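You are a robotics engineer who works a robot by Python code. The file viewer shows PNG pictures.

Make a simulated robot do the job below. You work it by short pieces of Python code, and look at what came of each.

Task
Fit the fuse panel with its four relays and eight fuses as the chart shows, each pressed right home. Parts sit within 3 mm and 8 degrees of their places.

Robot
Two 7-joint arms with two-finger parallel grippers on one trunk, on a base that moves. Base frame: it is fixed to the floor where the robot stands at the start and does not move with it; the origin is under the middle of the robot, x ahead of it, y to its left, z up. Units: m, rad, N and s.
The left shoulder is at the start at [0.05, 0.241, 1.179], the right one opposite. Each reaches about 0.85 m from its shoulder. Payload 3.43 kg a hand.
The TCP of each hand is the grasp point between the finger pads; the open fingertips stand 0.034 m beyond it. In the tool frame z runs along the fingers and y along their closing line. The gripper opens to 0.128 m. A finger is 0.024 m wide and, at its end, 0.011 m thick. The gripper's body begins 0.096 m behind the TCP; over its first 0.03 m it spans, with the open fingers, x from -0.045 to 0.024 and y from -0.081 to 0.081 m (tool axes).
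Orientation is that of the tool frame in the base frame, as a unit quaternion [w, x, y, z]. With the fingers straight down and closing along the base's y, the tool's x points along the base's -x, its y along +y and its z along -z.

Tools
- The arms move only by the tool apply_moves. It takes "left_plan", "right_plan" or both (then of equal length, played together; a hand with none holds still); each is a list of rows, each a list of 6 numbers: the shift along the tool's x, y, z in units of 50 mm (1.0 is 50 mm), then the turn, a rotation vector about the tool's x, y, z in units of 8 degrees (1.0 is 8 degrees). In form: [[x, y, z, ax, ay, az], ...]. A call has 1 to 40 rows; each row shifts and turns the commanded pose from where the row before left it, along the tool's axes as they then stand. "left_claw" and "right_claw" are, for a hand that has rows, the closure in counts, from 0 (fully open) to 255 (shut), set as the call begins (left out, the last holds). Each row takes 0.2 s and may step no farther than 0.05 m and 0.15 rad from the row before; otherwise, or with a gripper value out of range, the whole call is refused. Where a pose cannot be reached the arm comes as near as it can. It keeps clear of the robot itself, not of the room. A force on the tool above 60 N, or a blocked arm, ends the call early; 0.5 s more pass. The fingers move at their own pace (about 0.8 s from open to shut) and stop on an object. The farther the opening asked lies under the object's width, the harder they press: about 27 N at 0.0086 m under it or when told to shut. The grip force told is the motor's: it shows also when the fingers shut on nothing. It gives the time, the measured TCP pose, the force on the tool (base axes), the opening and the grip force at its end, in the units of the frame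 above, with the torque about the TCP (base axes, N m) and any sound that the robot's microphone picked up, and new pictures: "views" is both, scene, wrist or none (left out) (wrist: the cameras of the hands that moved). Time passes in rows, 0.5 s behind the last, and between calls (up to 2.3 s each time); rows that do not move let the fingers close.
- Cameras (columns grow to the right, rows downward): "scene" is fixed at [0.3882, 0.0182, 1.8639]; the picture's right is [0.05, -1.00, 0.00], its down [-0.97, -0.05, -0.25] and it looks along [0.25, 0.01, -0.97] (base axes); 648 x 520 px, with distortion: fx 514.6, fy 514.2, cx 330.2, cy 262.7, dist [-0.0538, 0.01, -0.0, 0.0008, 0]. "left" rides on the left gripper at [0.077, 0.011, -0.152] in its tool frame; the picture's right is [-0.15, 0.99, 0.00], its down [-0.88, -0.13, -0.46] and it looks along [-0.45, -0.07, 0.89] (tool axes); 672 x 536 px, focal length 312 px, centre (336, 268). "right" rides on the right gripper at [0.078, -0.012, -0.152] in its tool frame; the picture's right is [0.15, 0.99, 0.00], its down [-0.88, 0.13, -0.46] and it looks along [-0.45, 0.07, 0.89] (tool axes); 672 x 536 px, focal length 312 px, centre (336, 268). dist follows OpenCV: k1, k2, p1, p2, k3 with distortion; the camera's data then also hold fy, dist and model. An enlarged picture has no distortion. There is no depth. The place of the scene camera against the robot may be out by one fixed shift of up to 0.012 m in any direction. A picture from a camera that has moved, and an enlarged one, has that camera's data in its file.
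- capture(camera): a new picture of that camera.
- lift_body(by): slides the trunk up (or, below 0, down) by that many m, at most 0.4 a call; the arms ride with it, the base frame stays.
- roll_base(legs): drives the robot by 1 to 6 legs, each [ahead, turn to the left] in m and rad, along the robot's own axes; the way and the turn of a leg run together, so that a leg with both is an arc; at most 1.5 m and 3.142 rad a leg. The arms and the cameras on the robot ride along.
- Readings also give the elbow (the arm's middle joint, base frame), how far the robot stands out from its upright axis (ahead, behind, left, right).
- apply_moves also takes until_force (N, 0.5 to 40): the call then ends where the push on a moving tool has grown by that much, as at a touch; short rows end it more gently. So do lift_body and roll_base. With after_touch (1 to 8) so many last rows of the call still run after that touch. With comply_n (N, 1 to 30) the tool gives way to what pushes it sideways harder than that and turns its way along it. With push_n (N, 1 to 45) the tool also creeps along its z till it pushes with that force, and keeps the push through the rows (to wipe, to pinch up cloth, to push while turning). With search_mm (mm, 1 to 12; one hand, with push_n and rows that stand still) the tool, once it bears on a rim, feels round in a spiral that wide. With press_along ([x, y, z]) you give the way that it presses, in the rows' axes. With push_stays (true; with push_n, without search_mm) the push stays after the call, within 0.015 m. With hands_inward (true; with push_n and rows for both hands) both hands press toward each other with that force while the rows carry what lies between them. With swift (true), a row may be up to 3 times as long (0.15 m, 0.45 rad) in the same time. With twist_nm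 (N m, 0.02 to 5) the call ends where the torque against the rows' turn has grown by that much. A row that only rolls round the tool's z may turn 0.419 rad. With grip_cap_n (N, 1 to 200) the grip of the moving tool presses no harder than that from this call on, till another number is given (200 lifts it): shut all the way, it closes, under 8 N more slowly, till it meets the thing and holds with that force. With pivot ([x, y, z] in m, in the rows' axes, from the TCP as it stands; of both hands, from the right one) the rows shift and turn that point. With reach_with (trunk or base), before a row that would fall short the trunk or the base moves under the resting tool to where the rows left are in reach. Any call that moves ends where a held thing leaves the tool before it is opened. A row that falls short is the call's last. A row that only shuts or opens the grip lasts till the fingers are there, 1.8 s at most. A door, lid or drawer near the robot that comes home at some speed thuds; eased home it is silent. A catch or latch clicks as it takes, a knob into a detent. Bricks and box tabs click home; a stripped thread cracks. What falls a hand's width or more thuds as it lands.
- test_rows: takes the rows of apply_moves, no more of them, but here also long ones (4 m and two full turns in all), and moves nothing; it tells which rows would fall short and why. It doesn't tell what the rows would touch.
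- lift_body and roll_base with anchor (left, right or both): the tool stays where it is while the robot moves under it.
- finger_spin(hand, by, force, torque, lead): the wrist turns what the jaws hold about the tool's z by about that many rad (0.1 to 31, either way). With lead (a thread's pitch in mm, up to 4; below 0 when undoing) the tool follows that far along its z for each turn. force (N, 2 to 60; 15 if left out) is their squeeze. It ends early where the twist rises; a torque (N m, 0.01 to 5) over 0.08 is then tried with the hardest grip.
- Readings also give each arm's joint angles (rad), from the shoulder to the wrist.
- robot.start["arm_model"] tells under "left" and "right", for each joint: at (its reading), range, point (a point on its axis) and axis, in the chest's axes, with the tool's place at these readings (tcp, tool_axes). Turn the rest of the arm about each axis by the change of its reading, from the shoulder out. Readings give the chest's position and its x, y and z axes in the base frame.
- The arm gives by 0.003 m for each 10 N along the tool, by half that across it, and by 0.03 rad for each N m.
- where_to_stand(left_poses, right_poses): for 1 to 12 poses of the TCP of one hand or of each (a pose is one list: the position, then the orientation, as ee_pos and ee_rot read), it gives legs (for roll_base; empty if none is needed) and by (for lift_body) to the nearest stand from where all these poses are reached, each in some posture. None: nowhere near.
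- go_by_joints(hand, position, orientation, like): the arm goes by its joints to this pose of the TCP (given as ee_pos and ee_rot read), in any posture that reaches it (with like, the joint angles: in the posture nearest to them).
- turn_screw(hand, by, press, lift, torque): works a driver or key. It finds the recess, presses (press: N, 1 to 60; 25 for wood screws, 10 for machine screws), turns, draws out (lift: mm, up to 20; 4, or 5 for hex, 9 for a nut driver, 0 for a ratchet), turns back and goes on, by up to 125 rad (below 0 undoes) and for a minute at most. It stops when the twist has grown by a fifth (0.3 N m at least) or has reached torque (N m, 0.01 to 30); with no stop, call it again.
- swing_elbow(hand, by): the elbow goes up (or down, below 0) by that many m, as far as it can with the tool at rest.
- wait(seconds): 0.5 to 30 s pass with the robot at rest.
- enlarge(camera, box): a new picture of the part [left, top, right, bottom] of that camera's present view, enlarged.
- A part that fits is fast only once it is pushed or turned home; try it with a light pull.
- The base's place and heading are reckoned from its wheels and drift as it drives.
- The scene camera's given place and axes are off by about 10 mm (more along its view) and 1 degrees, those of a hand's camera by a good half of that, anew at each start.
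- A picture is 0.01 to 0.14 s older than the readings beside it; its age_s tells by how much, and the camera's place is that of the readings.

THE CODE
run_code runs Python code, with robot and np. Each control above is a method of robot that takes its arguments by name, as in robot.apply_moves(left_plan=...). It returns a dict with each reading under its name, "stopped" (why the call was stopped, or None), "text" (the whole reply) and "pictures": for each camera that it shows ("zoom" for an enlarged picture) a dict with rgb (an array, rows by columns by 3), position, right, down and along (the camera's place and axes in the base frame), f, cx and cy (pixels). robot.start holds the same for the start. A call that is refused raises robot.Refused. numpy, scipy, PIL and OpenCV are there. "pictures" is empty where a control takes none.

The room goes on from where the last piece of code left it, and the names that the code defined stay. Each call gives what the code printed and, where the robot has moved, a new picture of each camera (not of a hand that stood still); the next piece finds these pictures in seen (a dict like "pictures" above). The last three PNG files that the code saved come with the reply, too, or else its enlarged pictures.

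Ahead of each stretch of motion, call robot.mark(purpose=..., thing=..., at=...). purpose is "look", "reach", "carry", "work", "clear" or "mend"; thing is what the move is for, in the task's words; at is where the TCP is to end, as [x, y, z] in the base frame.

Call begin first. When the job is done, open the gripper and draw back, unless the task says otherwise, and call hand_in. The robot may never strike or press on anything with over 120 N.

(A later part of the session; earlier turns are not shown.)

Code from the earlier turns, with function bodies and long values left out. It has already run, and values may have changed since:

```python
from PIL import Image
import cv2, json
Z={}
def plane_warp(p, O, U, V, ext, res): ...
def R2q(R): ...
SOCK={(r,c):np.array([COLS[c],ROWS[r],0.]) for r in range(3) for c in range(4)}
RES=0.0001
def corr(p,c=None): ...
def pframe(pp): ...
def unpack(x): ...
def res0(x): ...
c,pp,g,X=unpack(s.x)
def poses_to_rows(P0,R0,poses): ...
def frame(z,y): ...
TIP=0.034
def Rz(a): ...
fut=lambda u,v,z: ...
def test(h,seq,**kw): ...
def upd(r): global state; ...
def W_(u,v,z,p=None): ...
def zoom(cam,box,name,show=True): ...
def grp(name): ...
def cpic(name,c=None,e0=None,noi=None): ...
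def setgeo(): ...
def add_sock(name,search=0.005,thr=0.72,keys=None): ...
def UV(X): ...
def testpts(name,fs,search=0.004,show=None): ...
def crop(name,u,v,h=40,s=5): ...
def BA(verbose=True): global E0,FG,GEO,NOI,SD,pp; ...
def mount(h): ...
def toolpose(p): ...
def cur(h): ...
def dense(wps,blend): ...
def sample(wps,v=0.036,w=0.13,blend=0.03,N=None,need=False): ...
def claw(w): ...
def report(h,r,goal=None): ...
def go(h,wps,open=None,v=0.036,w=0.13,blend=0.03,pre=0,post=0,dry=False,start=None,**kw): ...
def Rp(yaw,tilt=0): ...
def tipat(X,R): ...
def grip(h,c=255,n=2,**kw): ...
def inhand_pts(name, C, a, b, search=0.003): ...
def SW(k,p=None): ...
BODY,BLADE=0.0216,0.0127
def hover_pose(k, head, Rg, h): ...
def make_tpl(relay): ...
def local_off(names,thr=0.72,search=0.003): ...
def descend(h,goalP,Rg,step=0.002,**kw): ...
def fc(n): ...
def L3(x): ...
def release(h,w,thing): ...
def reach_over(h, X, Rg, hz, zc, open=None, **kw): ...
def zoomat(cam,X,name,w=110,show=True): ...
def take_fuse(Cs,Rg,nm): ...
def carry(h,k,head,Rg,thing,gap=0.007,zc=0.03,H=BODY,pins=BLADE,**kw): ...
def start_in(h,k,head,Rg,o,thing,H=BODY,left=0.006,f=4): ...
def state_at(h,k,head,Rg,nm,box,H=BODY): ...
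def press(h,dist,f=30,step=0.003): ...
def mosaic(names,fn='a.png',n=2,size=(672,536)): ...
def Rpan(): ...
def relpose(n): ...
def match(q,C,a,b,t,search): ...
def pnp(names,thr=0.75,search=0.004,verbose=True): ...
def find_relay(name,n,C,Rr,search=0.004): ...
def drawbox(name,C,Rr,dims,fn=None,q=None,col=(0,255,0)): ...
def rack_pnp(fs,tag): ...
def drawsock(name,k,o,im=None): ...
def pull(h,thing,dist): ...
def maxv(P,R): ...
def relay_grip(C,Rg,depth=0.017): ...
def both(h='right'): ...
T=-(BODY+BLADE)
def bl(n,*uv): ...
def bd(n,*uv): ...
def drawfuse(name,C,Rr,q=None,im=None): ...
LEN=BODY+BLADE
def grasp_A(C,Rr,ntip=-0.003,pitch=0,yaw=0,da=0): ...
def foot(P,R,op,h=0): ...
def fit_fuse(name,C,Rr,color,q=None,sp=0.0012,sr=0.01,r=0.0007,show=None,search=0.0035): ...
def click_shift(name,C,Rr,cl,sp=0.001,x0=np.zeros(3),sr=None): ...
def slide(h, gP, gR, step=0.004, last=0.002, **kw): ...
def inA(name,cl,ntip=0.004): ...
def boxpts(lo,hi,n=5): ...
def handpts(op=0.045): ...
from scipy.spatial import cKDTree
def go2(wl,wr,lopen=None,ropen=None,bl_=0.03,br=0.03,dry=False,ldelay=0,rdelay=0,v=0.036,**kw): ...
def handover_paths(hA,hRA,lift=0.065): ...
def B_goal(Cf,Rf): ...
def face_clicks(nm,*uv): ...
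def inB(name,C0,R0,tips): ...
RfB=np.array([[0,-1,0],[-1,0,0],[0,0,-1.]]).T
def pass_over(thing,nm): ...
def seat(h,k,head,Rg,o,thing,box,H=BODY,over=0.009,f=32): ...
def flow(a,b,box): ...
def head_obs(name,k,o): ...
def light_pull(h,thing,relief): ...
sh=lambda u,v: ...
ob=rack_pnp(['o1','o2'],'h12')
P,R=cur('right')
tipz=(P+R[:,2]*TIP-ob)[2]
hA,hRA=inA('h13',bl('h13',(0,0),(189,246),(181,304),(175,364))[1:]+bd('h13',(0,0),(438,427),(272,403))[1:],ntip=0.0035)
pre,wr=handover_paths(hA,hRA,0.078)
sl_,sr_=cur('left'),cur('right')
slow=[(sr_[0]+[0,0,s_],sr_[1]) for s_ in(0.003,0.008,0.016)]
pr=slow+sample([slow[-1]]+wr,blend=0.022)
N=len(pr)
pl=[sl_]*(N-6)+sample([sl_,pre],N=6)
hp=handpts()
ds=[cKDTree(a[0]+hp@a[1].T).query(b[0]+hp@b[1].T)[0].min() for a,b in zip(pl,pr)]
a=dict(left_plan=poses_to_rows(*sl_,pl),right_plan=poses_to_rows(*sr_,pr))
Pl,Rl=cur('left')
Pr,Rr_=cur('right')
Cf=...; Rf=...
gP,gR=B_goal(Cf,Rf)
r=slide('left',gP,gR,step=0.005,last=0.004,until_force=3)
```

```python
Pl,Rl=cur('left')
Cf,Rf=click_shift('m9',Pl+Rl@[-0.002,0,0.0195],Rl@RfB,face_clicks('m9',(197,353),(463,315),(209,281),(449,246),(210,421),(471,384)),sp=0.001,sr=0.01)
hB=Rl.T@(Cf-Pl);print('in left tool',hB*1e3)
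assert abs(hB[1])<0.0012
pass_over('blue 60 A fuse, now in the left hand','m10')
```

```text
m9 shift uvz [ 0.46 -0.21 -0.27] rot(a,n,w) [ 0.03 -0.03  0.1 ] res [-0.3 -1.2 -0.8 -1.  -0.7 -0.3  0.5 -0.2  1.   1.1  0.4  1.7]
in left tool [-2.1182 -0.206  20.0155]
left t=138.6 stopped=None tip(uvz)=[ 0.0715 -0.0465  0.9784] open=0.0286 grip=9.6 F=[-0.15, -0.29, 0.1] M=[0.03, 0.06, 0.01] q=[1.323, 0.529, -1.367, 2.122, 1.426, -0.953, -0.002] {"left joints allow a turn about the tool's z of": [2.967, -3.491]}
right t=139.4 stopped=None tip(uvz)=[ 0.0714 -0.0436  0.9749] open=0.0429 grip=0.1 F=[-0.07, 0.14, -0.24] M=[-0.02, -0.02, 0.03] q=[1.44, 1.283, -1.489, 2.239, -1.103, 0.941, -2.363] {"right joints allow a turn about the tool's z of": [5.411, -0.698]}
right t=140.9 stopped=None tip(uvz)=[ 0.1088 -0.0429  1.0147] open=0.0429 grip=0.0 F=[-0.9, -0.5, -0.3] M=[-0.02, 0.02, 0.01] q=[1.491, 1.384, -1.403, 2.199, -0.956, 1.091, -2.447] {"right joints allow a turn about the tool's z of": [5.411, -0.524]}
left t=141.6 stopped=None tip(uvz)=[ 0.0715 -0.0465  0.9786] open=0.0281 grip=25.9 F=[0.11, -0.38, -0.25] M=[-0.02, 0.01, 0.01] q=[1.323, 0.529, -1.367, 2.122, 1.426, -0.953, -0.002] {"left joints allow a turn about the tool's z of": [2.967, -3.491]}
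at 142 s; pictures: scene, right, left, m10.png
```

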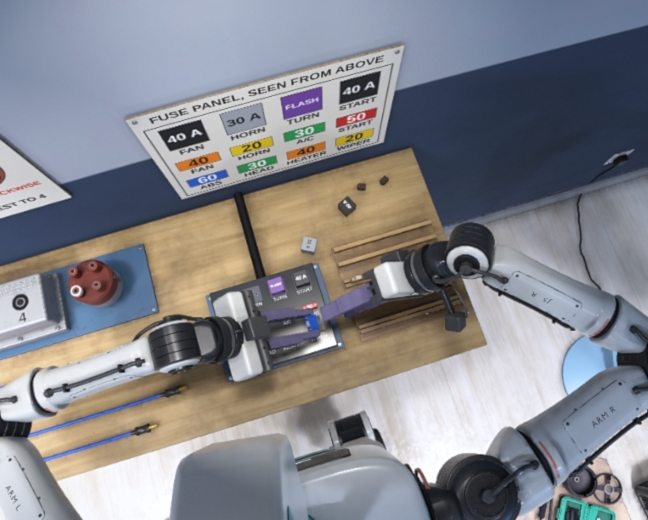

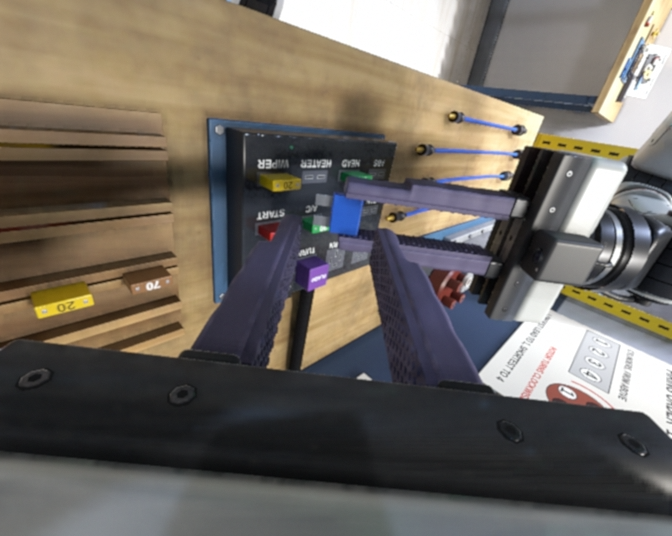

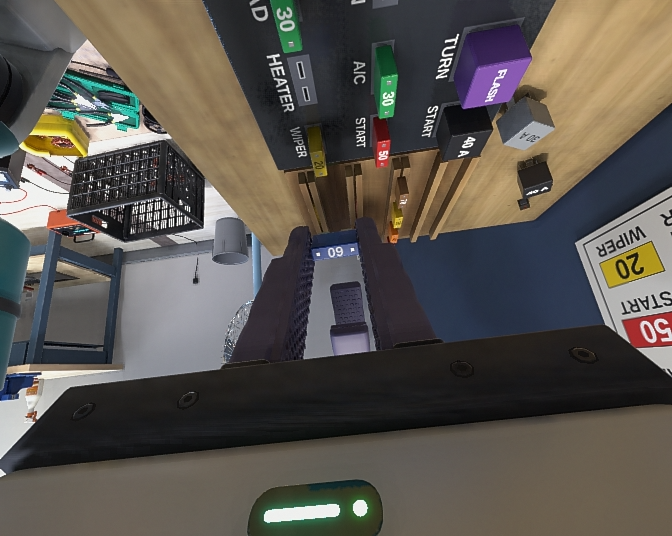

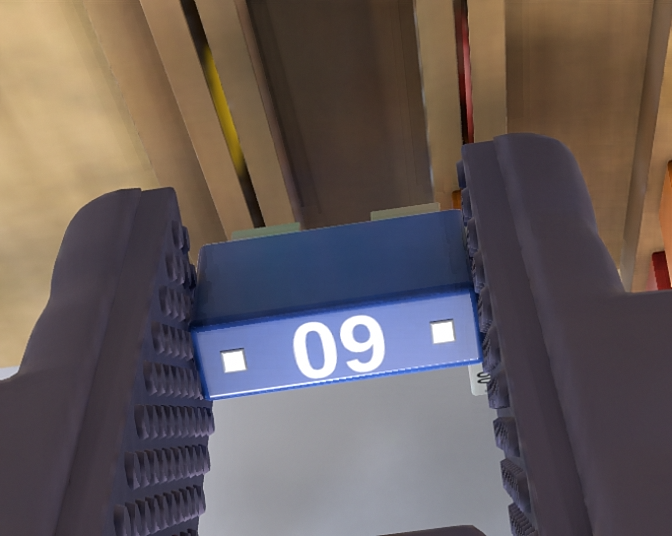

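```python
Pl,Rl=cur('left')
hB,hRB=inB('m10',Pl+Rl@hB,Rl@RfB,[(231,231),(300,222),(371,212),(440,203)])
k=(2,0);RgL=Rpan()@hRB.T
hv=hover_pose(k,hB,RgL,LEN+0.006)
wl=[(hv[0]+[0,0,0.035],RgL),hv]
C=fc('o1');Rg=Rp(-90)
wr=[tipat(C+[0,0,0.055],Rg),tipat(C+[0,0,0.018],Rg)]
gap=go2(wl,wr,dry=True,bl_=0.014,br=0.015);assert gap>0.015
robot.mark(purpose='carry',thing='blue 60 A fuse to ABS',at=L3(hover_pose(k,hB,RgL,BODY)[0]))
r=go2(wl,wr,ropen=0.028,bl_=0.014,br=0.015)
BOXL=[110,150,430,400]
zoom('left',[280,170,390,283],'p5',False);zoom('left',BOXL,'p5b',False);zoom('left',[260,170,420,340],'p5c',False);zoom('left',[150,190,320,340],'p5d',False)
o=pnp(['p5b','p5c','p5d']);P,R=cur('left');print('tips',UV(P+R@(hB+hRB@[0,0,T])-o),SOCK[k])
Image.fromarray(drawsock('p5',k,o,drawfuse('p5',P+R@hB,R@hRB,q=corr(Z['p5'])))).save('c.png')
```

```text
m10 score 0.97 shift [-0.29  0.54] len 20.99 ang 0.02
res [-0.1 -0.1  0.1  0.1  0.5  0.6  0.1  0.1 -0.3  0.  -0.3 -0.5] head [-2.65  0.08 20.02] tips [-2.07  0.11 54.31] [[-0.0, -1.0, -0.017], [-1.0, 0.0, -0.001], [0.001, 0.017, -1.0]]
16 gap mm [ 47.  58.  70.  85. 101. 119. 140. 139. 137. 138. 142. 150. 160. 165. 175. 175.] every row is in reach
left t=145.3 stopped=None tip(uvz)=[-0.0769 -0.0523  0.9225] open=0.028 grip=25.4 F=[-0.7, 0.4, 0.2] M=[0.01, 0.0, -0.02] q=[1.504, 0.384, -1.477, 2.056, 1.531, -1.665, 1.672]
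   err(tool,mm)=[-0.11  1.99  0.33] rot(deg)=[-0.14 -0.06 -0.13] {"left joints allow a turn about the tool's z of": [4.538, -1.396], "right joints allow a turn about the tool's z of": [3.665, -2.269]}
right t=145.3 stopped=None tip(uvz)=[ 0.2866 -0.0236  0.919 ] open=0.0279 grip=0.0 F=[-0.8, 0.5, -0.5] M=[0.04, 0.0, 0.01] q=[1.531, 1.292, -1.511, 2.131, -1.569, 1.599, -0.738]
   err(tool,mm)=[-0.95 -1.42 -1.17] rot(deg)=[ 0.25 -0.17 -0.14] {"left joints allow a turn about the tool's z of": [4.538, -1.396], "right joints allow a turn about the tool's z of": [3.665, -2.269]}
panel shift uvz mm [ 0.28 -0.99 -0.85] rot deg [-0.01 -0.01 -0.  ] n 5 16 rms 0.05
tips [-0.0773 -0.0488  0.9031] [-0.0749 -0.05    0.    ]
at 145 s; pictures: scene, right, left, c.png
```

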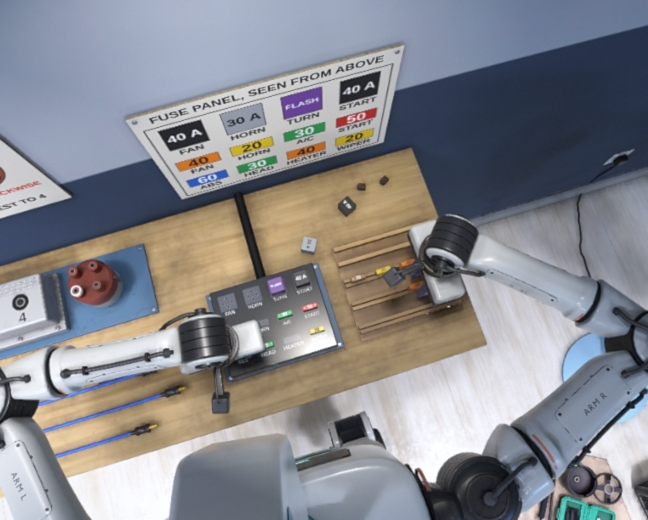

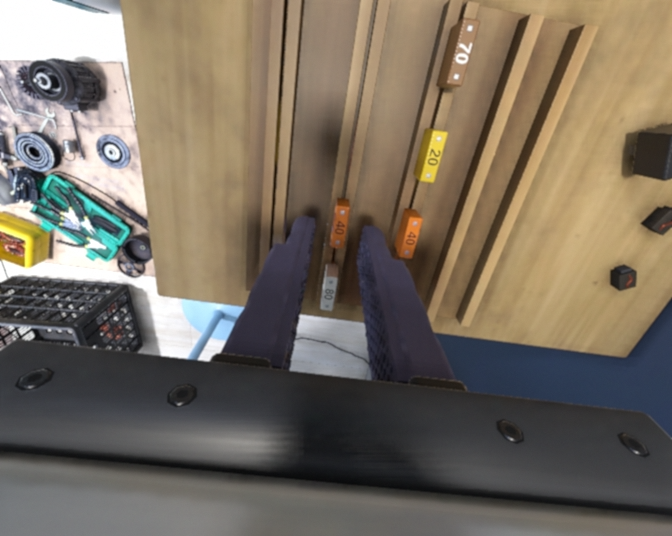

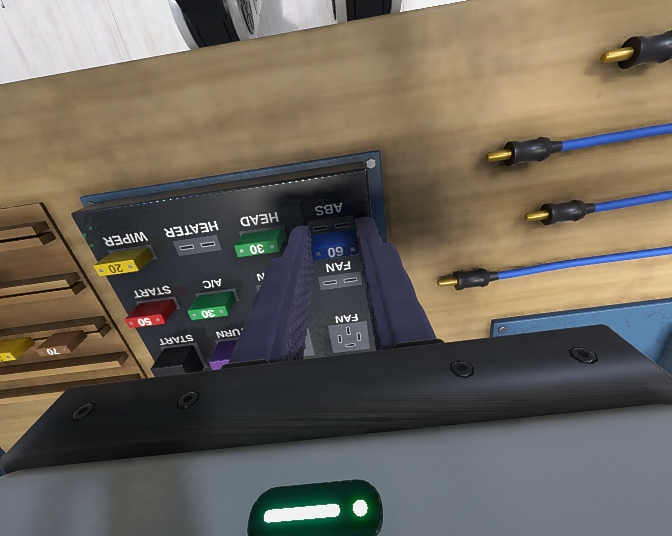

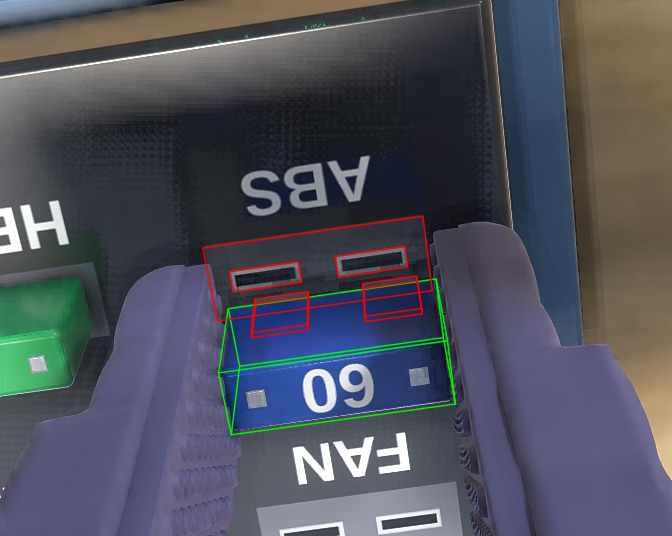

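```python
def seat(h,k,head,Rg,o,thing,box,H=BODY,over=0.009,f=32):
    r=start_in(h,k,head,Rg,o,'press the %s home'%thing,H=H,left=0.007)
    X=state_at(h,k,head,Rg,'s1',box,H=H)
    if X[2]>0.0098: print('NOT ENTERED');return False
    slack=0 if r['stopped'] else max(0,X[2]-0.007)
    r=press(h,X[2]+over-slack,f=f);X1=state_at(h,k,head,Rg,'s2',box,H=H)
    if r['stopped'] or r.get('heard')!='snap' or X1[2]>0.0012: print('CHECK');return False
    r=light_pull(h,thing,over+X1[2]+(0.001 if h=='left' else 0.0002));X2=state_at(h,k,head,Rg,'s3',box,H=H)
    return bool(X2[2]-X1[2]<0.0005)
ok=seat('left',k,hB,RgL,o,'60 A fuse in ABS',BOXL);print(ok)
zoom('left',[280,195,390,283],'p6');
```

```text
left t=147.1 stopped=stopped in row 5 (left hand): the force on the tool changed by as much as was asked; the commanded pose now lies on the row's line, as far along as the tool got tip(uvz)=[-0.0744 -0.0537  0.9111] open=0.028 grip=25.7 F=[-1.0, -0.5, -0.4] M=[0.01, -0.04, -0.03] q=[1.485, 0.379, -1.494, 2.056, 1.503, -1.649, 1.676] {"left joints allow a turn about the tool's z of": [4.538, -1.396], 'stopped in row 5 (left hand)': "the force on the tool changed by as much as was asked; the commanded pose now lies on the row's line, as far along as the tool got"}
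panel shift uvz mm [ 0.58 -1.41 -1.6 ] rot deg [ 0.    0.06 -0.03] n 2 8 rms 0.05
head minus home (u,v,z) mm [-0.11  0.12  8.57]
left t=148.5 stopped=None tip(uvz)=[-0.0748 -0.0537  0.9023] open=0.028 grip=26.1 F=[0.3, 2.1, 18.5] M=[0.05, -0.04, 0.01] q=[1.466, 0.379, -1.51, 2.058, 1.473, -1.639, 1.677] {"left joints allow a turn about the tool's z of": [4.538, -1.396], 'heard': 'snap'}
panel shift uvz mm [-0.17 -1.25 -1.5 ] rot deg [ 0.06  0.02 -0.07] n 2 8 rms 0.05
head minus home (u,v,z) mm [ 0.23 -0.09 -0.26]
after relief 0.33
left t=151.4 stopped=stopped in row 3 (left hand): the force on the tool changed by as much as was asked; the commanded pose now lies on the row's line, as far along as the tool got tip(uvz)=[-0.0748 -0.0545  0.9024] open=0.028 grip=25.9 F=[0.3, -0.9, 0.5] M=[-0.02, -0.01, -0.02] q=[1.464, 0.382, -1.504, 2.054, 1.482, -1.637, 1.669] {"left joints allow a turn about the tool's z of": [4.538, -1.396], 'stopped in row 3 (left hand)': "the force on the tool changed by as much as was asked; the commanded pose now lies on the row's line, as far along as the tool got"}
panel shift uvz mm [-0.18 -2.23 -1.58] rot deg [ 0.03  0.08 -0.07] n 2 7 rms 0.07
head minus home (u,v,z) mm [ 0.13  0.26 -0.13]
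True
at 151 s; pictures: scene, left, p6.png
```

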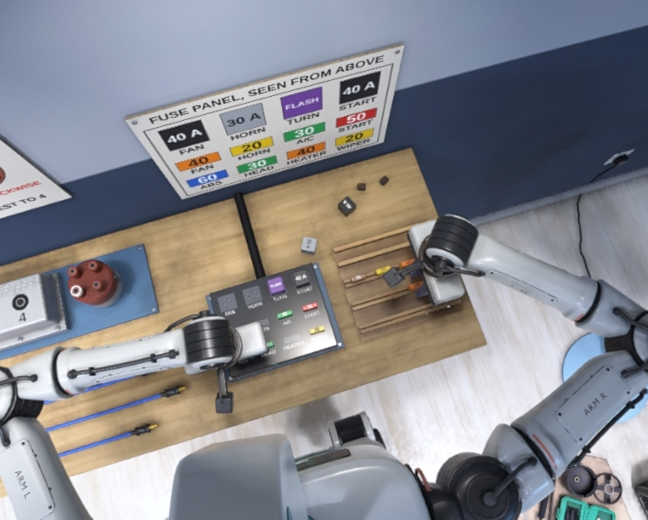

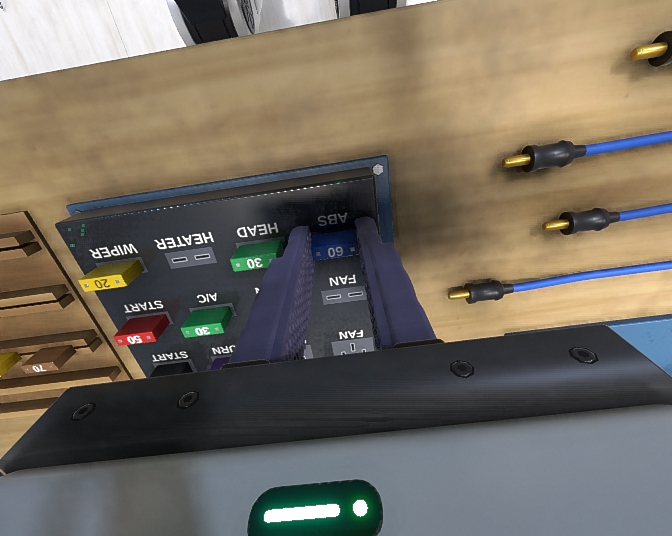

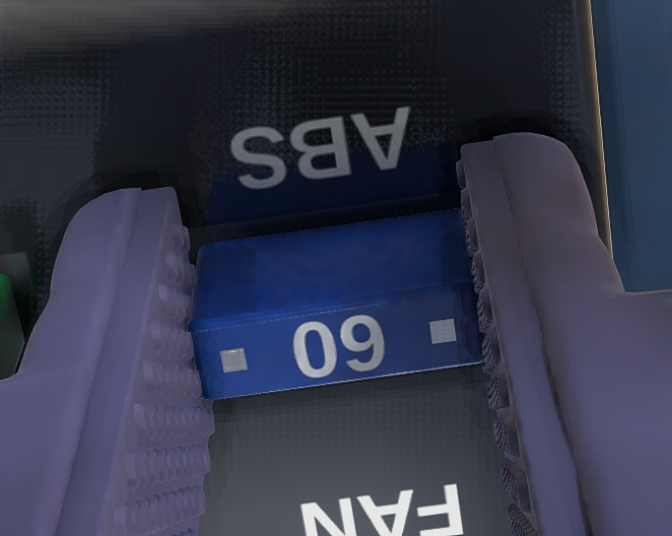

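```python
release('left',0.037,'60 A fuse in ABS')
Pl,Rl=cur('left')
park=tipat(W_(-0.32,-0.04,1.02),Rp(-20))
w=[(Pl+[0,0,0.06],Rl),park]
go('left',w,dry=True)
robot.mark(purpose='clear',thing='fuse panel: left hand out of the way',at=L3(park[0]))
go('left',w,blend=0.025)
def fetch_fuse(n,others,thing):
    Rg=Rp(-90);C=fc(n);O,U,V=pframe(pp)
    robot.mark(purpose='reach',thing=thing,at=L3(tipat(C-[0,0,0.0145],Rg)[0]))
    ob=rack_pnp([n]+others,'hh');zoomat('right',C,'hh',show=False);Cs=inhand_pts('hh',C+ob,U,V)
    go('right',[tipat(Cs+[0,0,0.008],Rg),tipat(Cs-[0,0,0.0145],Rg)],v=0.02,blend=0.005)
    r=grip('right');assert 0.007<r['right_opening']<0.0095
    return head_in_right('gg')
def head_in_right(nm):
    # the test points' spacing gives the depth
    P,R=cur('right');zoom('right',[285,195,395,283],nm,False);q=corr(Z[nm]);C0=P+R@[0,0,0.0195]
    Cn=inhand_pts(nm,C0,-R[:,0],R[:,1]);L=LAST['len'];Cd=q['position']+(Cn-q['position'])*0.021/L
    Cm=Cn+(Cd-Cn)*np.clip(0.0015/max(1e-9,np.linalg.norm(Cd-Cn)),0,0.7);head=R.T@(Cm-P);print('head',head*1e3,'by spacing',R.T@(Cd-P)*1e3);return head
LAST={}
src=inhand_pts
def inhand_pts(name,C,a,b,search=0.003):
    q=cpic(name);hu,hv=0.0135,0.0032
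    im,us,vs=plane_warp(q,C,a,b,(-hu-search,hu+search-1e-9,-hv-search+1e-9,hv+search),RES)
    f=im.astype(np.float32);sat=(f.max(2)-f.min(2))/(f.max(2)+1)
    uu,vv=np.meshgrid(np.arange(-hu,hu-1e-9,RES)+RES/2,np.arange(hv,-hv+1e-9,-RES)-RES/2)
    t=np.ones(uu.shape,np.float32);t[(abs(abs(uu)-0.0105)<0.0012)&(abs(vv)<0.0012)]=0
    m=np.nan_to_num(cv2.matchTemplate(sat,cv2.GaussianBlur(t,(0,0),2),cv2.TM_CCOEFF_NORMED,mask=((abs(uu)>0.007)&(abs(vv)<0.0022)).astype(np.float32)))
    i,j=np.unravel_index(m.argmax(),m.shape);du,dv=j*RES-search,search-i*RES
    uu,vv=np.meshgrid(us,vs);ds=[]
    for s_ in(-1,1):
        cu,cv=du+s_*0.0105,dv
        for it in range(3):
            w=(abs(uu-cu)<0.002)&(abs(vv-cv)<0.0018);hi,lo=np.percentile(sat[w],75),np.percentile(sat[w],15)
            ww=w*np.clip(((hi-sat)/(hi-lo)-0.35)/0.3,0,1);cu,cv=(ww*uu).sum()/ww.sum(),(ww*vv).sum()/ww.sum()
        ds.append((cu,cv))
    ds=np.array(ds);LAST['len']=np.linalg.norm(ds[1]-ds[0]);LAST['score']=float(m[i,j]);LAST['ang']=np.degrees(np.arctan2(*(ds[1]-ds[0])[::-1]))
    print(name,'score',round(float(m[i,j]),2),'shift',(ds.mean(0)*1e3).round(2),'len',round(LAST['len']*1e3,2),'ang',LAST['ang'].round(2))
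    return C+ds.mean(0)[0]*a+ds.mean(0)[1]*b
def hover_check(k,head,boxes):
    zoom('right',[285,185,395,283],'p1',False);ns=[]
    for i,b in enumerate(boxes): zoom('right',b,'pb%d'%i,False);ns.append('pb%d'%i)
    o=pnp(ns);P,R=cur('right');Cn=inhand_pts('p1',P+R@head,-R[:,0],R[:,1]);print(UV(Cn-o),SOCK[k])
    Image.fromarray(drawsock('p1',k,o)).save('c.png');return o
head=fetch_fuse('o1',['o2','y2'],'orange 40 A fuse')
Rg=Rp(-90);k=(2,2)
carry('right',k,head,Rg,'orange 40 A fuse to HEATER',zc=0.04,gap=0.006)
o=hover_check(k,head,[[290,20,560,300],[290,100,450,280],[290,20,460,170]])
```

```text
left t=152.8 stopped=None tip(uvz)=[-0.0743 -0.0532  0.9023] open=0.0374 grip=0.1 F=[0.1, -0.33, -0.01] M=[0.01, -0.02, -0.01] q=[1.464, 0.382, -1.506, 2.053, 1.478, -1.637, 1.669] {"left joints allow a turn about the tool's z of": [4.538, -1.396]}
11 every row is in reach
left t=155.4 stopped=None tip(uvz)=[-0.319  -0.0406  1.0193] open=0.0374 grip=0.1 F=[0.2, 0.8, -0.5] M=[0.01, -0.02, 0.01] q=[1.566, 1.162, -1.176, 2.166, 1.794, -1.888, 0.691]
   err(tool,mm)=[ 0.29 -1.02  0.72] rot(deg)=[ 0.17 -0.18  0.14] {"left joints allow a turn about the tool's z of": [3.665, -2.269]}
hho1 [('o1', 0.94, array([0.21, 0.09]), np.float64(21.08), np.float64(0.0))]
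hho2 [('o2', 0.94, array([0.22, 0.3 ]), np.float64(21.09), np.float64(0.0))]
hhy2 [('y2', 0.95, array([-0.01,  0.29]), np.float64(21.07), np.float64(-0.0))]
rack shift [0.01 0.09 0.82] 0.07834436524913856
hh score 0.98 shift [ 0. -0.] len 20.99 ang 0.02
right t=156.5 stopped=None tip(uvz)=[ 0.2852 -0.0223  0.8845] open=0.0279 grip=0.1 F=[-0.1, -0.6, 0.4] M=[0.03, -0.01, 0.01] q=[1.47, 1.281, -1.541, 2.124, -1.63, 1.532, -0.737]
   err(tool,mm)=[ 0.38 -0.1   1.63] rot(deg)=[ 0.27 -0.18 -0.17] {"right joints allow a turn about the tool's z of": [3.665, -2.269]}
right t=158.3 stopped=None tip(uvz)=[ 0.2854 -0.0223  0.8846] open=0.0083 grip=12.9 F=[0.02, -0.18, 0.04] M=[0.05, -0.02, -0.05] q=[1.47, 1.283, -1.541, 2.124, -1.632, 1.532, -0.737] {"right joints allow a turn about the tool's z of": [3.665, -2.269]}
gg score 0.98 shift [ 0.7  -0.03] len 20.96 ang -0.05
head [-0.7865 -0.0197 19.6975] by spacing [-0.8232 -0.0147 19.7821]
right t=161.2 stopped=None tip(uvz)=[ 0.0239 -0.0493  0.9238] open=0.0083 grip=12.6 F=[0.1, -0.3, 0.6] M=[-0.01, 0.0, 0.01] q=[1.595, 0.466, -1.534, 2.086, -1.532, 1.6, 0.044]
   err(tool,mm)=[ 0.19  0.57 -1.28] rot(deg)=[-0.21  0.08 -0.19] {"right joints allow a turn about the tool's z of": [2.967, -2.967]}
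panel shift uvz mm [-0.3   0.56 -0.17] rot deg [-0.01 -0.01  0.05] n 4 10 rms 0.16
p1 score 0.91 shift [-0.02  0.  ] len 20.98 ang -0.05
[ 0.025  -0.0499  0.9383] [ 0.025 -0.05   0.   ]
at 161 s; pictures: scene, right, left, c.png
```

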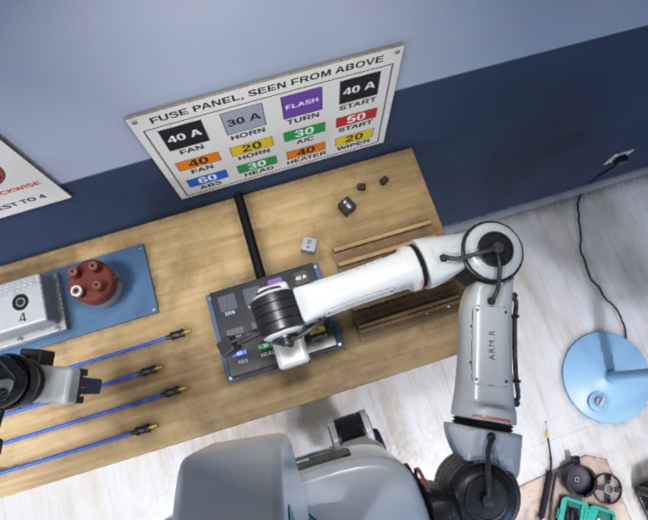

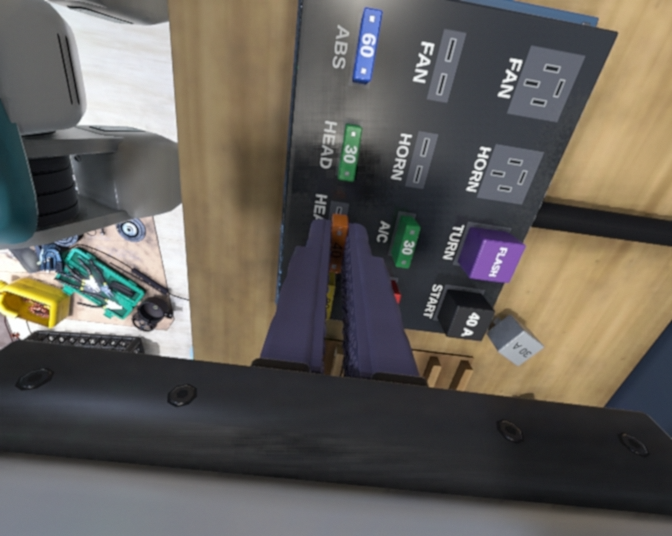

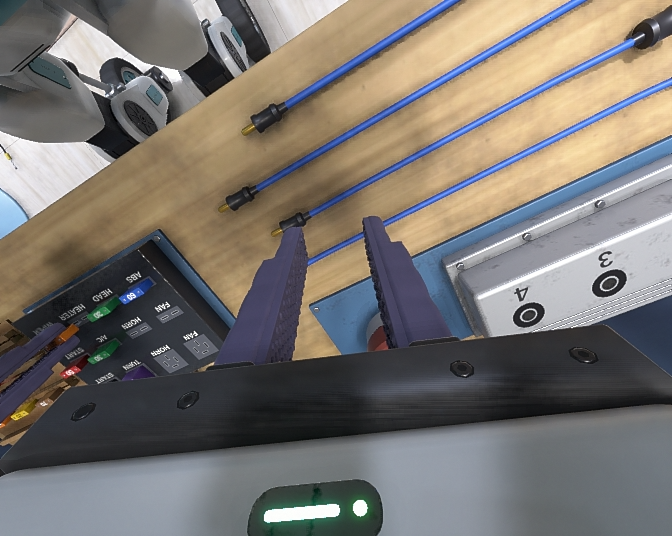

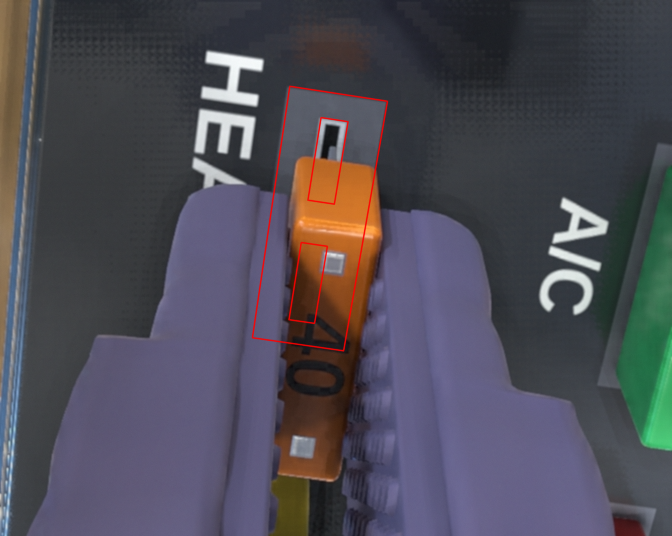

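```python
def start_in(h,k,head,Rg,o,thing,H=BODY,left=0.006,f=4):
    g=hover_pose(k,head,Rg,H)
    robot.mark(purpose='work',thing=thing,at=L3(g[0]+o))
    return descend(h,g[0]+o+[0,0,left],Rg,step=0.003,until_force=f,grip_cap_n=200,**{h+'_claw':255})
ok=seat('right',k,head,Rg,o,'40 A fuse in HEATER',[290,20,570,300]);print(ok)
zoom('right',[285,185,395,283],'p6');
```

```text
right t=163.0 stopped=stopped in row 5 (right hand): the force on the tool changed by as much as was asked; the commanded pose now lies on the row's line, as far along as the tool got tip(uvz)=[ 0.0238 -0.0484  0.9124] open=0.0079 grip=27.3 F=[0.3, 0.6, 0.7] M=[0.0, 0.04, 0.01] q=[1.573, 0.469, -1.553, 2.091, -1.564, 1.585, 0.051] {"right joints allow a turn about the tool's z of": [2.967, -2.967], 'stopped in row 5 (right hand)': "the force on the tool changed by as much as was asked; the commanded pose now lies on the row's line, as far along as the tool got"}
panel shift uvz mm [-0.97  1.55  0.25] rot deg [-0.   -0.01  0.  ] n 2 6 rms 0.1
head minus home (u,v,z) mm [ 0.59 -0.04  8.33]
right t=164.5 stopped=None tip(uvz)=[ 0.0236 -0.0489  0.9033] open=0.0079 grip=26.5 F=[-2.2, -3.5, 19.3] M=[-0.2, 0.07, 0.04] q=[1.555, 0.466, -1.569, 2.084, -1.588, 1.573, 0.047] {"right joints allow a turn about the tool's z of": [2.967, -2.967], 'heard': 'snap'}
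panel shift uvz mm [-0.82  1.05  0.32] rot deg [ 0.01 -0.02  0.02] n 2 5 rms 0.11
head minus home (u,v,z) mm [ 0.22 -0.08 -0.89]
after relief -0.04
right t=167.2 stopped=stopped in row 4 (right hand): the force on the tool changed by as much as was asked; the commanded pose now lies on the row's line, as far along as the tool got tip(uvz)=[ 0.0239 -0.0493  0.9027] open=0.0079 grip=27.2 F=[-1.3, 0.7, -0.5] M=[0.02, 0.01, 0.05] q=[1.555, 0.468, -1.566, 2.084, -1.583, 1.574, 0.045] {"right joints allow a turn about the tool's z of": [2.967, -2.967], 'stopped in row 4 (right hand)': "the force on the tool changed by as much as was asked; the commanded pose now lies on the row's line, as far along as the tool got"}
panel shift uvz mm [-0.37  0.64 -0.56] rot deg [-0.02  0.01  0.  ] n 2 5 rms 0.1
head minus home (u,v,z) mm [ 0.15  0.09 -0.64]
True
at 167 s; pictures: scene, right, p6.png
```

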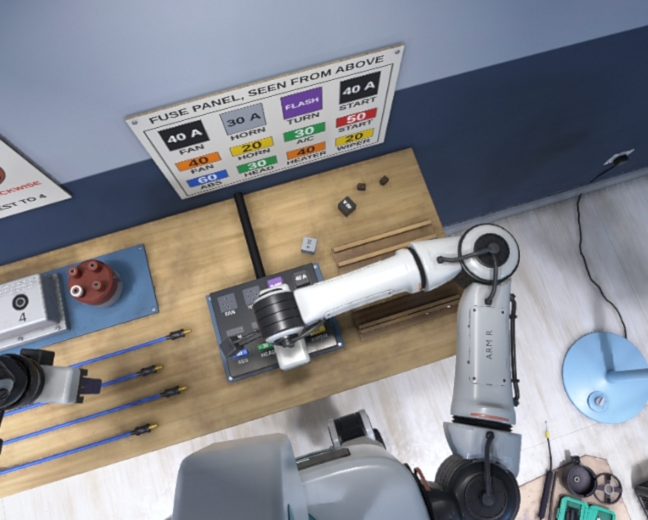

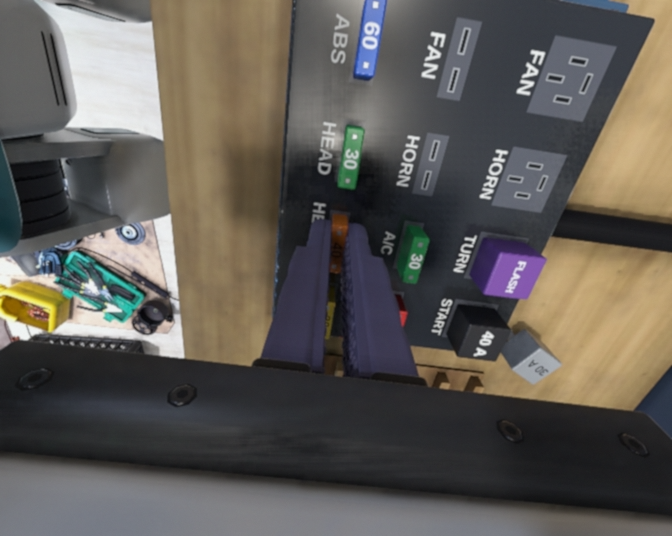

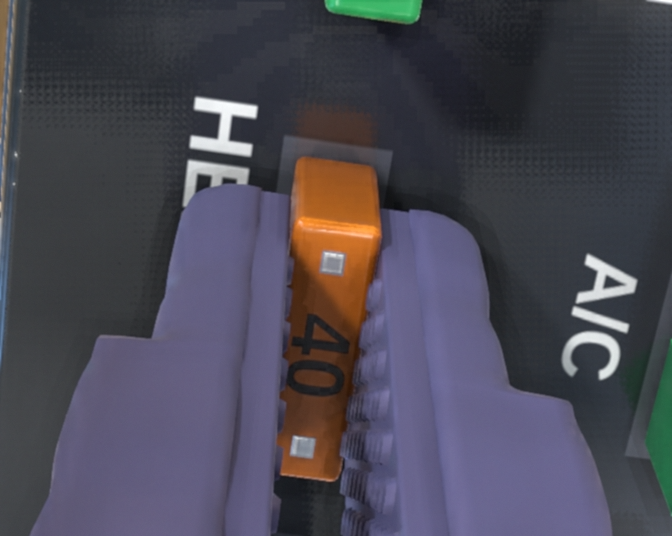

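```python
release('right',0.028,'40 A fuse in HEATER')
C=fc('y2');Rg=Rp(-90)
robot.mark(purpose='reach',thing='second yellow 20 A fuse',at=L3(tipat(C-[0,0,0.0145],Rg)[0]))
reach_over('right',C,Rg,0.018,0.948)
head=fetch_fuse('y2',['o2'],'second yellow 20 A fuse')
k=(1,1)
carry('right',k,head,Rg,'yellow 20 A fuse to HORN',zc=0.042,gap=0.006)
o=hover_check(k,head,[[220,70,500,300],[230,80,400,250],[350,90,510,280]])
```

```text
right t=167.9 stopped=None tip(uvz)=[ 0.024  -0.0488  0.9037] open=0.0281 grip=0.0 F=[-0.71, -0.07, -0.16] M=[-0.03, -0.01, -0.03] q=[1.555, 0.468, -1.566, 2.082, -1.583, 1.574, 0.042] {"right joints allow a turn about the tool's z of": [2.967, -2.967]}
right t=170.3 stopped=None tip(uvz)=[0.2342 0.0274 0.9167] open=0.0281 grip=0.0 F=[-0.6, -0.5, 0.5] M=[-0.01, 0.0, -0.04] q=[1.552, 1.052, -1.511, 1.983, -1.566, 1.611, -0.642]
   err(tool,mm)=[-0.58  1.29  1.02] rot(deg)=[-0.23  0.02  0.11] {"right joints allow a turn about the tool's z of": [3.491, -2.269]}
hhy2 [('y2', 0.95, array([-0.13,  2.74]), np.float64(20.99), np.float64(0.0))]
hho2 [('o2', 0.95, array([-0.15,  2.8 ]), np.float64(20.97), np.float64(0.0))]
rack shift [ 2.56  1.05 -0.08] 0.19494940767203656
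hh score 0.98 shift [ 0.   -0.03] len 21.0 ang 0.05
right t=171.4 stopped=None tip(uvz)=[0.2333 0.0264 0.8872] open=0.0281 grip=0.1 F=[0.9, 0.1, -0.4] M=[-0.01, 0.01, 0.0] q=[1.489, 1.045, -1.539, 1.974, -1.627, 1.548, -0.644]
   err(tool,mm)=[ 0.26 -2.31 -2.05] rot(deg)=[-0.08  0.01  0.17] {"right joints allow a turn about the tool's z of": [3.665, -2.269]}
right t=172.4 stopped=None tip(uvz)=[0.2324 0.0265 0.8866] open=0.0082 grip=27.1 F=[0.04, 0.04, -0.09] M=[-0.01, -0.03, 0.01] q=[1.489, 1.042, -1.539, 1.965, -1.618, 1.552, -0.651] {"right joints allow a turn about the tool's z of": [3.665, -2.269]}
gg score 0.96 shift [ 0.41 -0.06] len 21.0 ang -0.11
head [-0.4144 -0.062  19.5059] by spacing [-0.4155 -0.0619 19.5084]
right t=175.2 stopped=None tip(uvz)=[-0.0253 -0.0036  0.9201] open=0.0082 grip=27.1 F=[-0.4, -0.4, -0.6] M=[0.0, -0.03, 0.01] q=[1.595, 0.291, -1.548, 1.819, -1.543, 1.599, -0.054]
   err(tool,mm)=[0.16 0.25 2.24] rot(deg)=[-0.23 -0.35 -0.33] {"right joints allow a turn about the tool's z of": [2.967, -2.793]}
panel shift uvz mm [-1.1   1.24 -0.31] rot deg [-0.07 -0.11  0.02] n 7 12 rms 0.23
p1 score 0.83 shift [-0.02  0.  ] len 20.92 ang -0.05
[-0.0239 -0.005   0.9349] [-0.025  -0.0041  0.    ]
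at 175 s; pictures: scene, right, c.png
```

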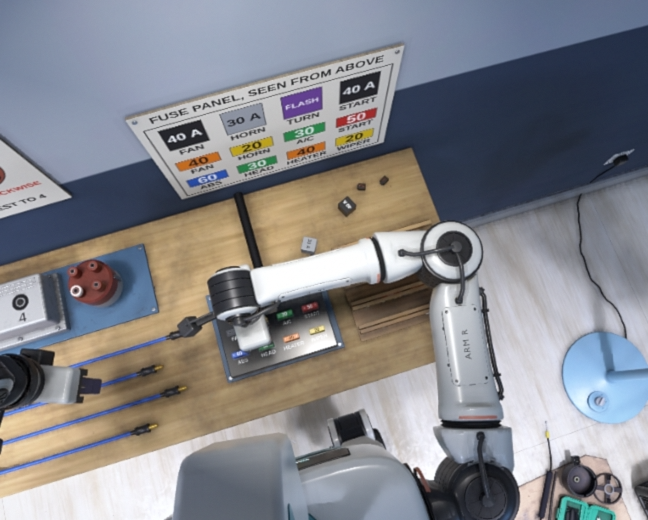

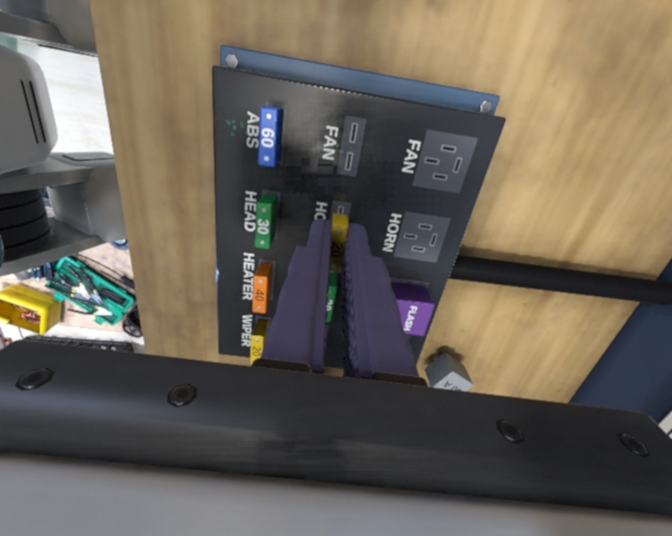

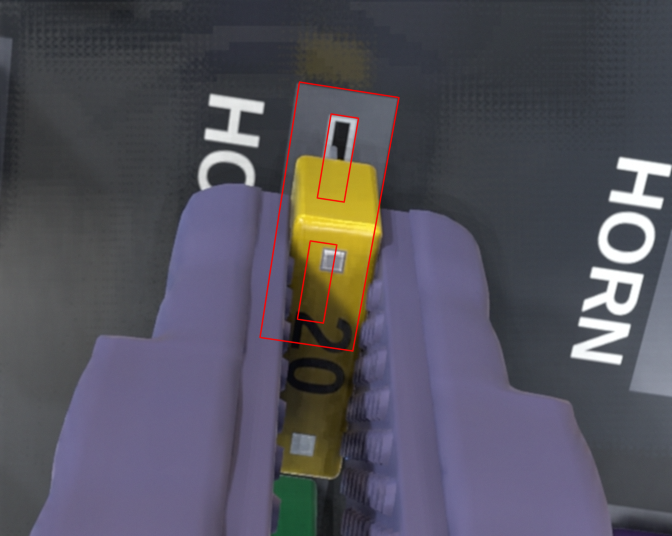

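```python
ok=seat('right',k,head,Rg,o,'20 A fuse in HORN',[210,70,510,310]);print(ok)
zoom('right',[285,185,395,283],'p6');
```

```text
right t=176.8 stopped=stopped in row 4 (right hand): the force on the tool changed by as much as was asked; the commanded pose now lies on the row's line, as far along as the tool got tip(uvz)=[-0.0261 -0.0036  0.9125] open=0.0082 grip=26.7 F=[0.3, 0.7, -0.4] M=[0.02, -0.03, 0.06] q=[1.581, 0.295, -1.557, 1.822, -1.562, 1.58, -0.045] {"right joints allow a turn about the tool's z of": [2.967, -2.793], 'stopped in row 4 (right hand)': "the force on the tool changed by as much as was asked; the commanded pose now lies on the row's line, as far along as the tool got"}
panel shift uvz mm [-0.82  0.55 -0.22] rot deg [ 0.01 -0.04 -0.02] n 3 6 rms 0.19
head minus home (u,v,z) mm [ 0.16 -0.28  9.03]
right t=178.6 stopped=None tip(uvz)=[-0.0261 -0.0039  0.9037] open=0.0082 grip=27.4 F=[-0.2, -1.6, 20.8] M=[-0.17, -0.03, 0.0] q=[1.564, 0.295, -1.571, 1.822, -1.585, 1.566, -0.045] {"right joints allow a turn about the tool's z of": [2.967, -2.793], 'heard': 'snap'}
panel shift uvz mm [-0.44  0.3   0.06] rot deg [-0.01 -0.02 -0.01] n 3 5 rms 0.19
head minus home (u,v,z) mm [-0.17 -0.34  0.03]
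after relief -0.04
right t=180.9 stopped=stopped in row 3 (right hand): the force on the tool changed by as much as was asked; the commanded pose now lies on the row's line, as far along as the tool got tip(uvz)=[-0.026  -0.004   0.9034] open=0.0082 grip=26.9 F=[0.7, 0.2, 0.2] M=[0.08, 0.01, 0.02] q=[1.566, 0.29, -1.569, 1.813, -1.576, 1.573, -0.051] {"right joints allow a turn about the tool's z of": [2.967, -2.793], 'stopped in row 3 (right hand)': "the force on the tool changed by as much as was asked; the commanded pose now lies on the row's line, as far along as the tool got"}
panel shift uvz mm [-0.38  0.07 -0.34] rot deg [-0.02 -0.02  0.02] n 3 4 rms 0.2
head minus home (u,v,z) mm [-0.28 -0.06  0.08]
True
at 181 s; pictures: scene, right, p6.png
```

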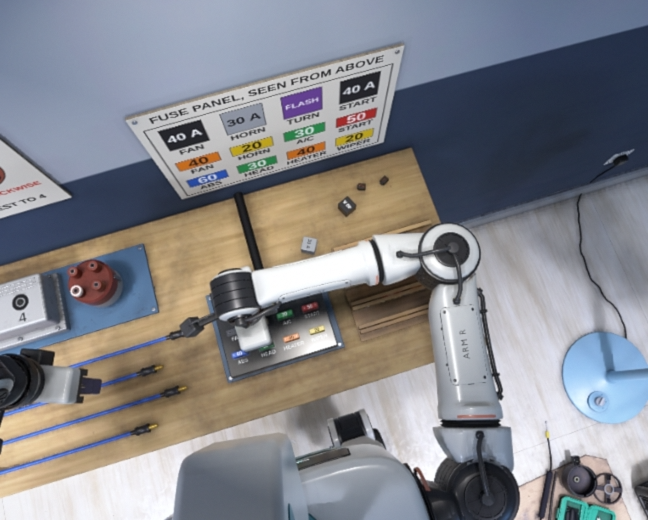

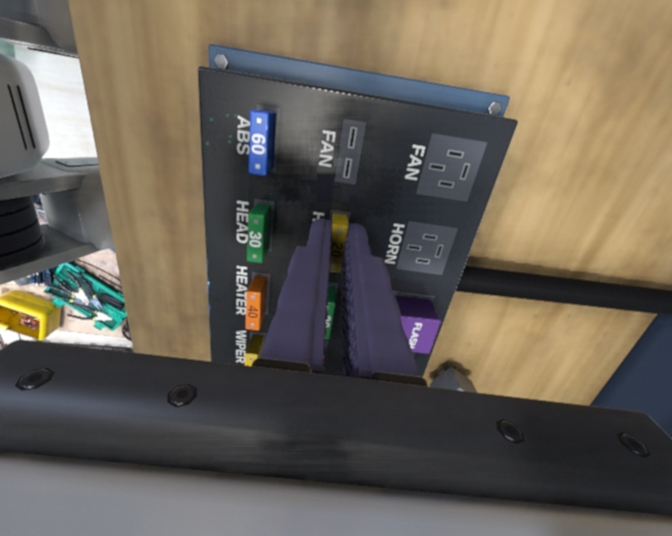

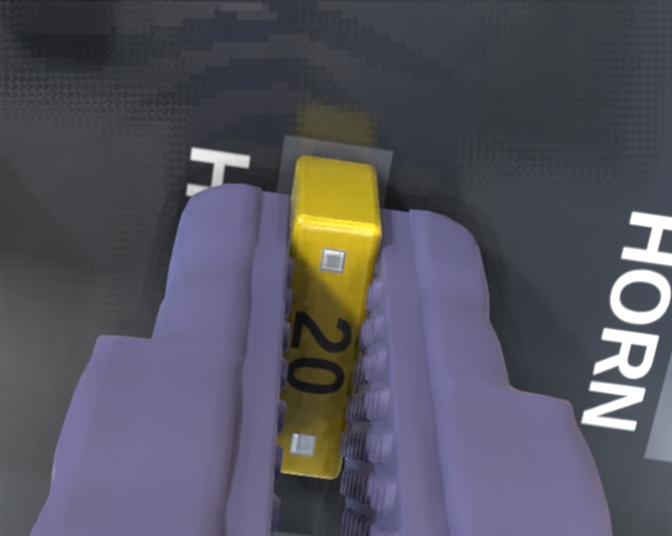

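```python
release('right',0.028,'20 A fuse in HORN')
C=fc('o2');Rg=Rp(-90)
robot.mark(purpose='reach',thing='second orange 40 A fuse',at=L3(tipat(C-[0,0,0.0145],Rg)[0]))
reach_over('right',C,Rg,0.018,0.948)
head=fetch_fuse('o2',[],'second orange 40 A fuse')
k=(1,0)
hp=handpts();Pl,Rl=cur('left');hv=hover_pose(k,head,Rg,LEN+0.04);print('gap to left hand',cKDTree(Pl+hp@Rl.T).query(hv[0]+hp@Rg.T)[0].min())
carry('right',k,head,Rg,'orange 40 A fuse to FAN',zc=0.042,gap=0.006)
o=hover_check(k,head,[[220,150,500,370],[230,170,400,310],[350,170,500,340]])
```

```text
right t=181.6 stopped=None tip(uvz)=[-0.0243 -0.0035  0.9035] open=0.0277 grip=0.1 F=[0.19, 0.29, -0.1] M=[0.01, -0.04, -0.01] q=[1.566, 0.293, -1.569, 1.815, -1.576, 1.573, -0.051] {"right joints allow a turn about the tool's z of": [2.967, -2.793]}
right t=184.3 stopped=None tip(uvz)=[0.2854 0.0265 0.9168] open=0.0277 grip=0.1 F=[0.5, -0.4, -0.3] M=[0.06, 0.02, 0.01] q=[1.536, 1.166, -1.494, 1.941, -1.566, 1.618, -0.798]
   err(tool,mm)=[0.2  0.59 0.91] rot(deg)=[0.04 0.06 0.12] {"right joints allow a turn about the tool's z of": [3.665, -2.094]}
hho2 [('o2', 0.93, array([1.07, 0.76]), np.float64(21.08), np.float64(0.0))]
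rack shift [ 0.95 -0.49  0.77] 0.10068934561985816
hh score 0.98 shift [0. 0.] len 21.0 ang -0.0
right t=185.5 stopped=None tip(uvz)=[0.286  0.025  0.8863] open=0.0277 grip=0.1 F=[0.4, -0.7, 0.7] M=[0.02, 0.03, 0.02] q=[1.475, 1.168, -1.518, 1.941, -1.618, 1.55, -0.801]
   err(tool,mm)=[ 0.34 -1.54 -0.31] rot(deg)=[0.08 0.06 0.2 ] {"right joints allow a turn about the tool's z of": [3.665, -2.094]}
right t=186.4 stopped=None tip(uvz)=[0.286  0.025  0.8862] open=0.0079 grip=26.5 F=[0.08, -0.06, 0.22] M=[-0.02, -0.01, -0.01] q=[1.475, 1.168, -1.518, 1.941, -1.618, 1.55, -0.801] {"right joints allow a turn about the tool's z of": [3.665, -2.094]}
gg score 0.94 shift [ 0.11 -0.14] len 21.0 ang 0.15
head [-0.104  -0.1433 19.4967] by spacing [-0.1034 -0.1434 19.4953]
gap to left hand 0.049103096708815734
right t=189.9 stopped=None tip(uvz)=[-0.0758 -0.005   0.9232] open=0.0079 grip=26.7 F=[-1.2, -0.5, 0.2] M=[0.01, 0.02, 0.0] q=[1.618, 0.134, -1.555, 1.684, -1.52, 1.583, -0.031]
   err(tool,mm)=[ 0.64 -1.09 -0.83] rot(deg)=[ 0.    0.24 -0.37] {"right joints allow a turn about the tool's z of": [2.967, -2.967]}
panel shift uvz mm [-0.74  0.69  0.97] rot deg [ 0.03 -0.01 -0.01] n 2 7 rms 0.13
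p1 score 0.88 shift [-0.01  0.04] len 20.91 ang 0.09
[-0.0749 -0.0058  0.9367] [-0.0749 -0.0041  0.    ]
at 190 s; pictures: scene, right, c.png
```

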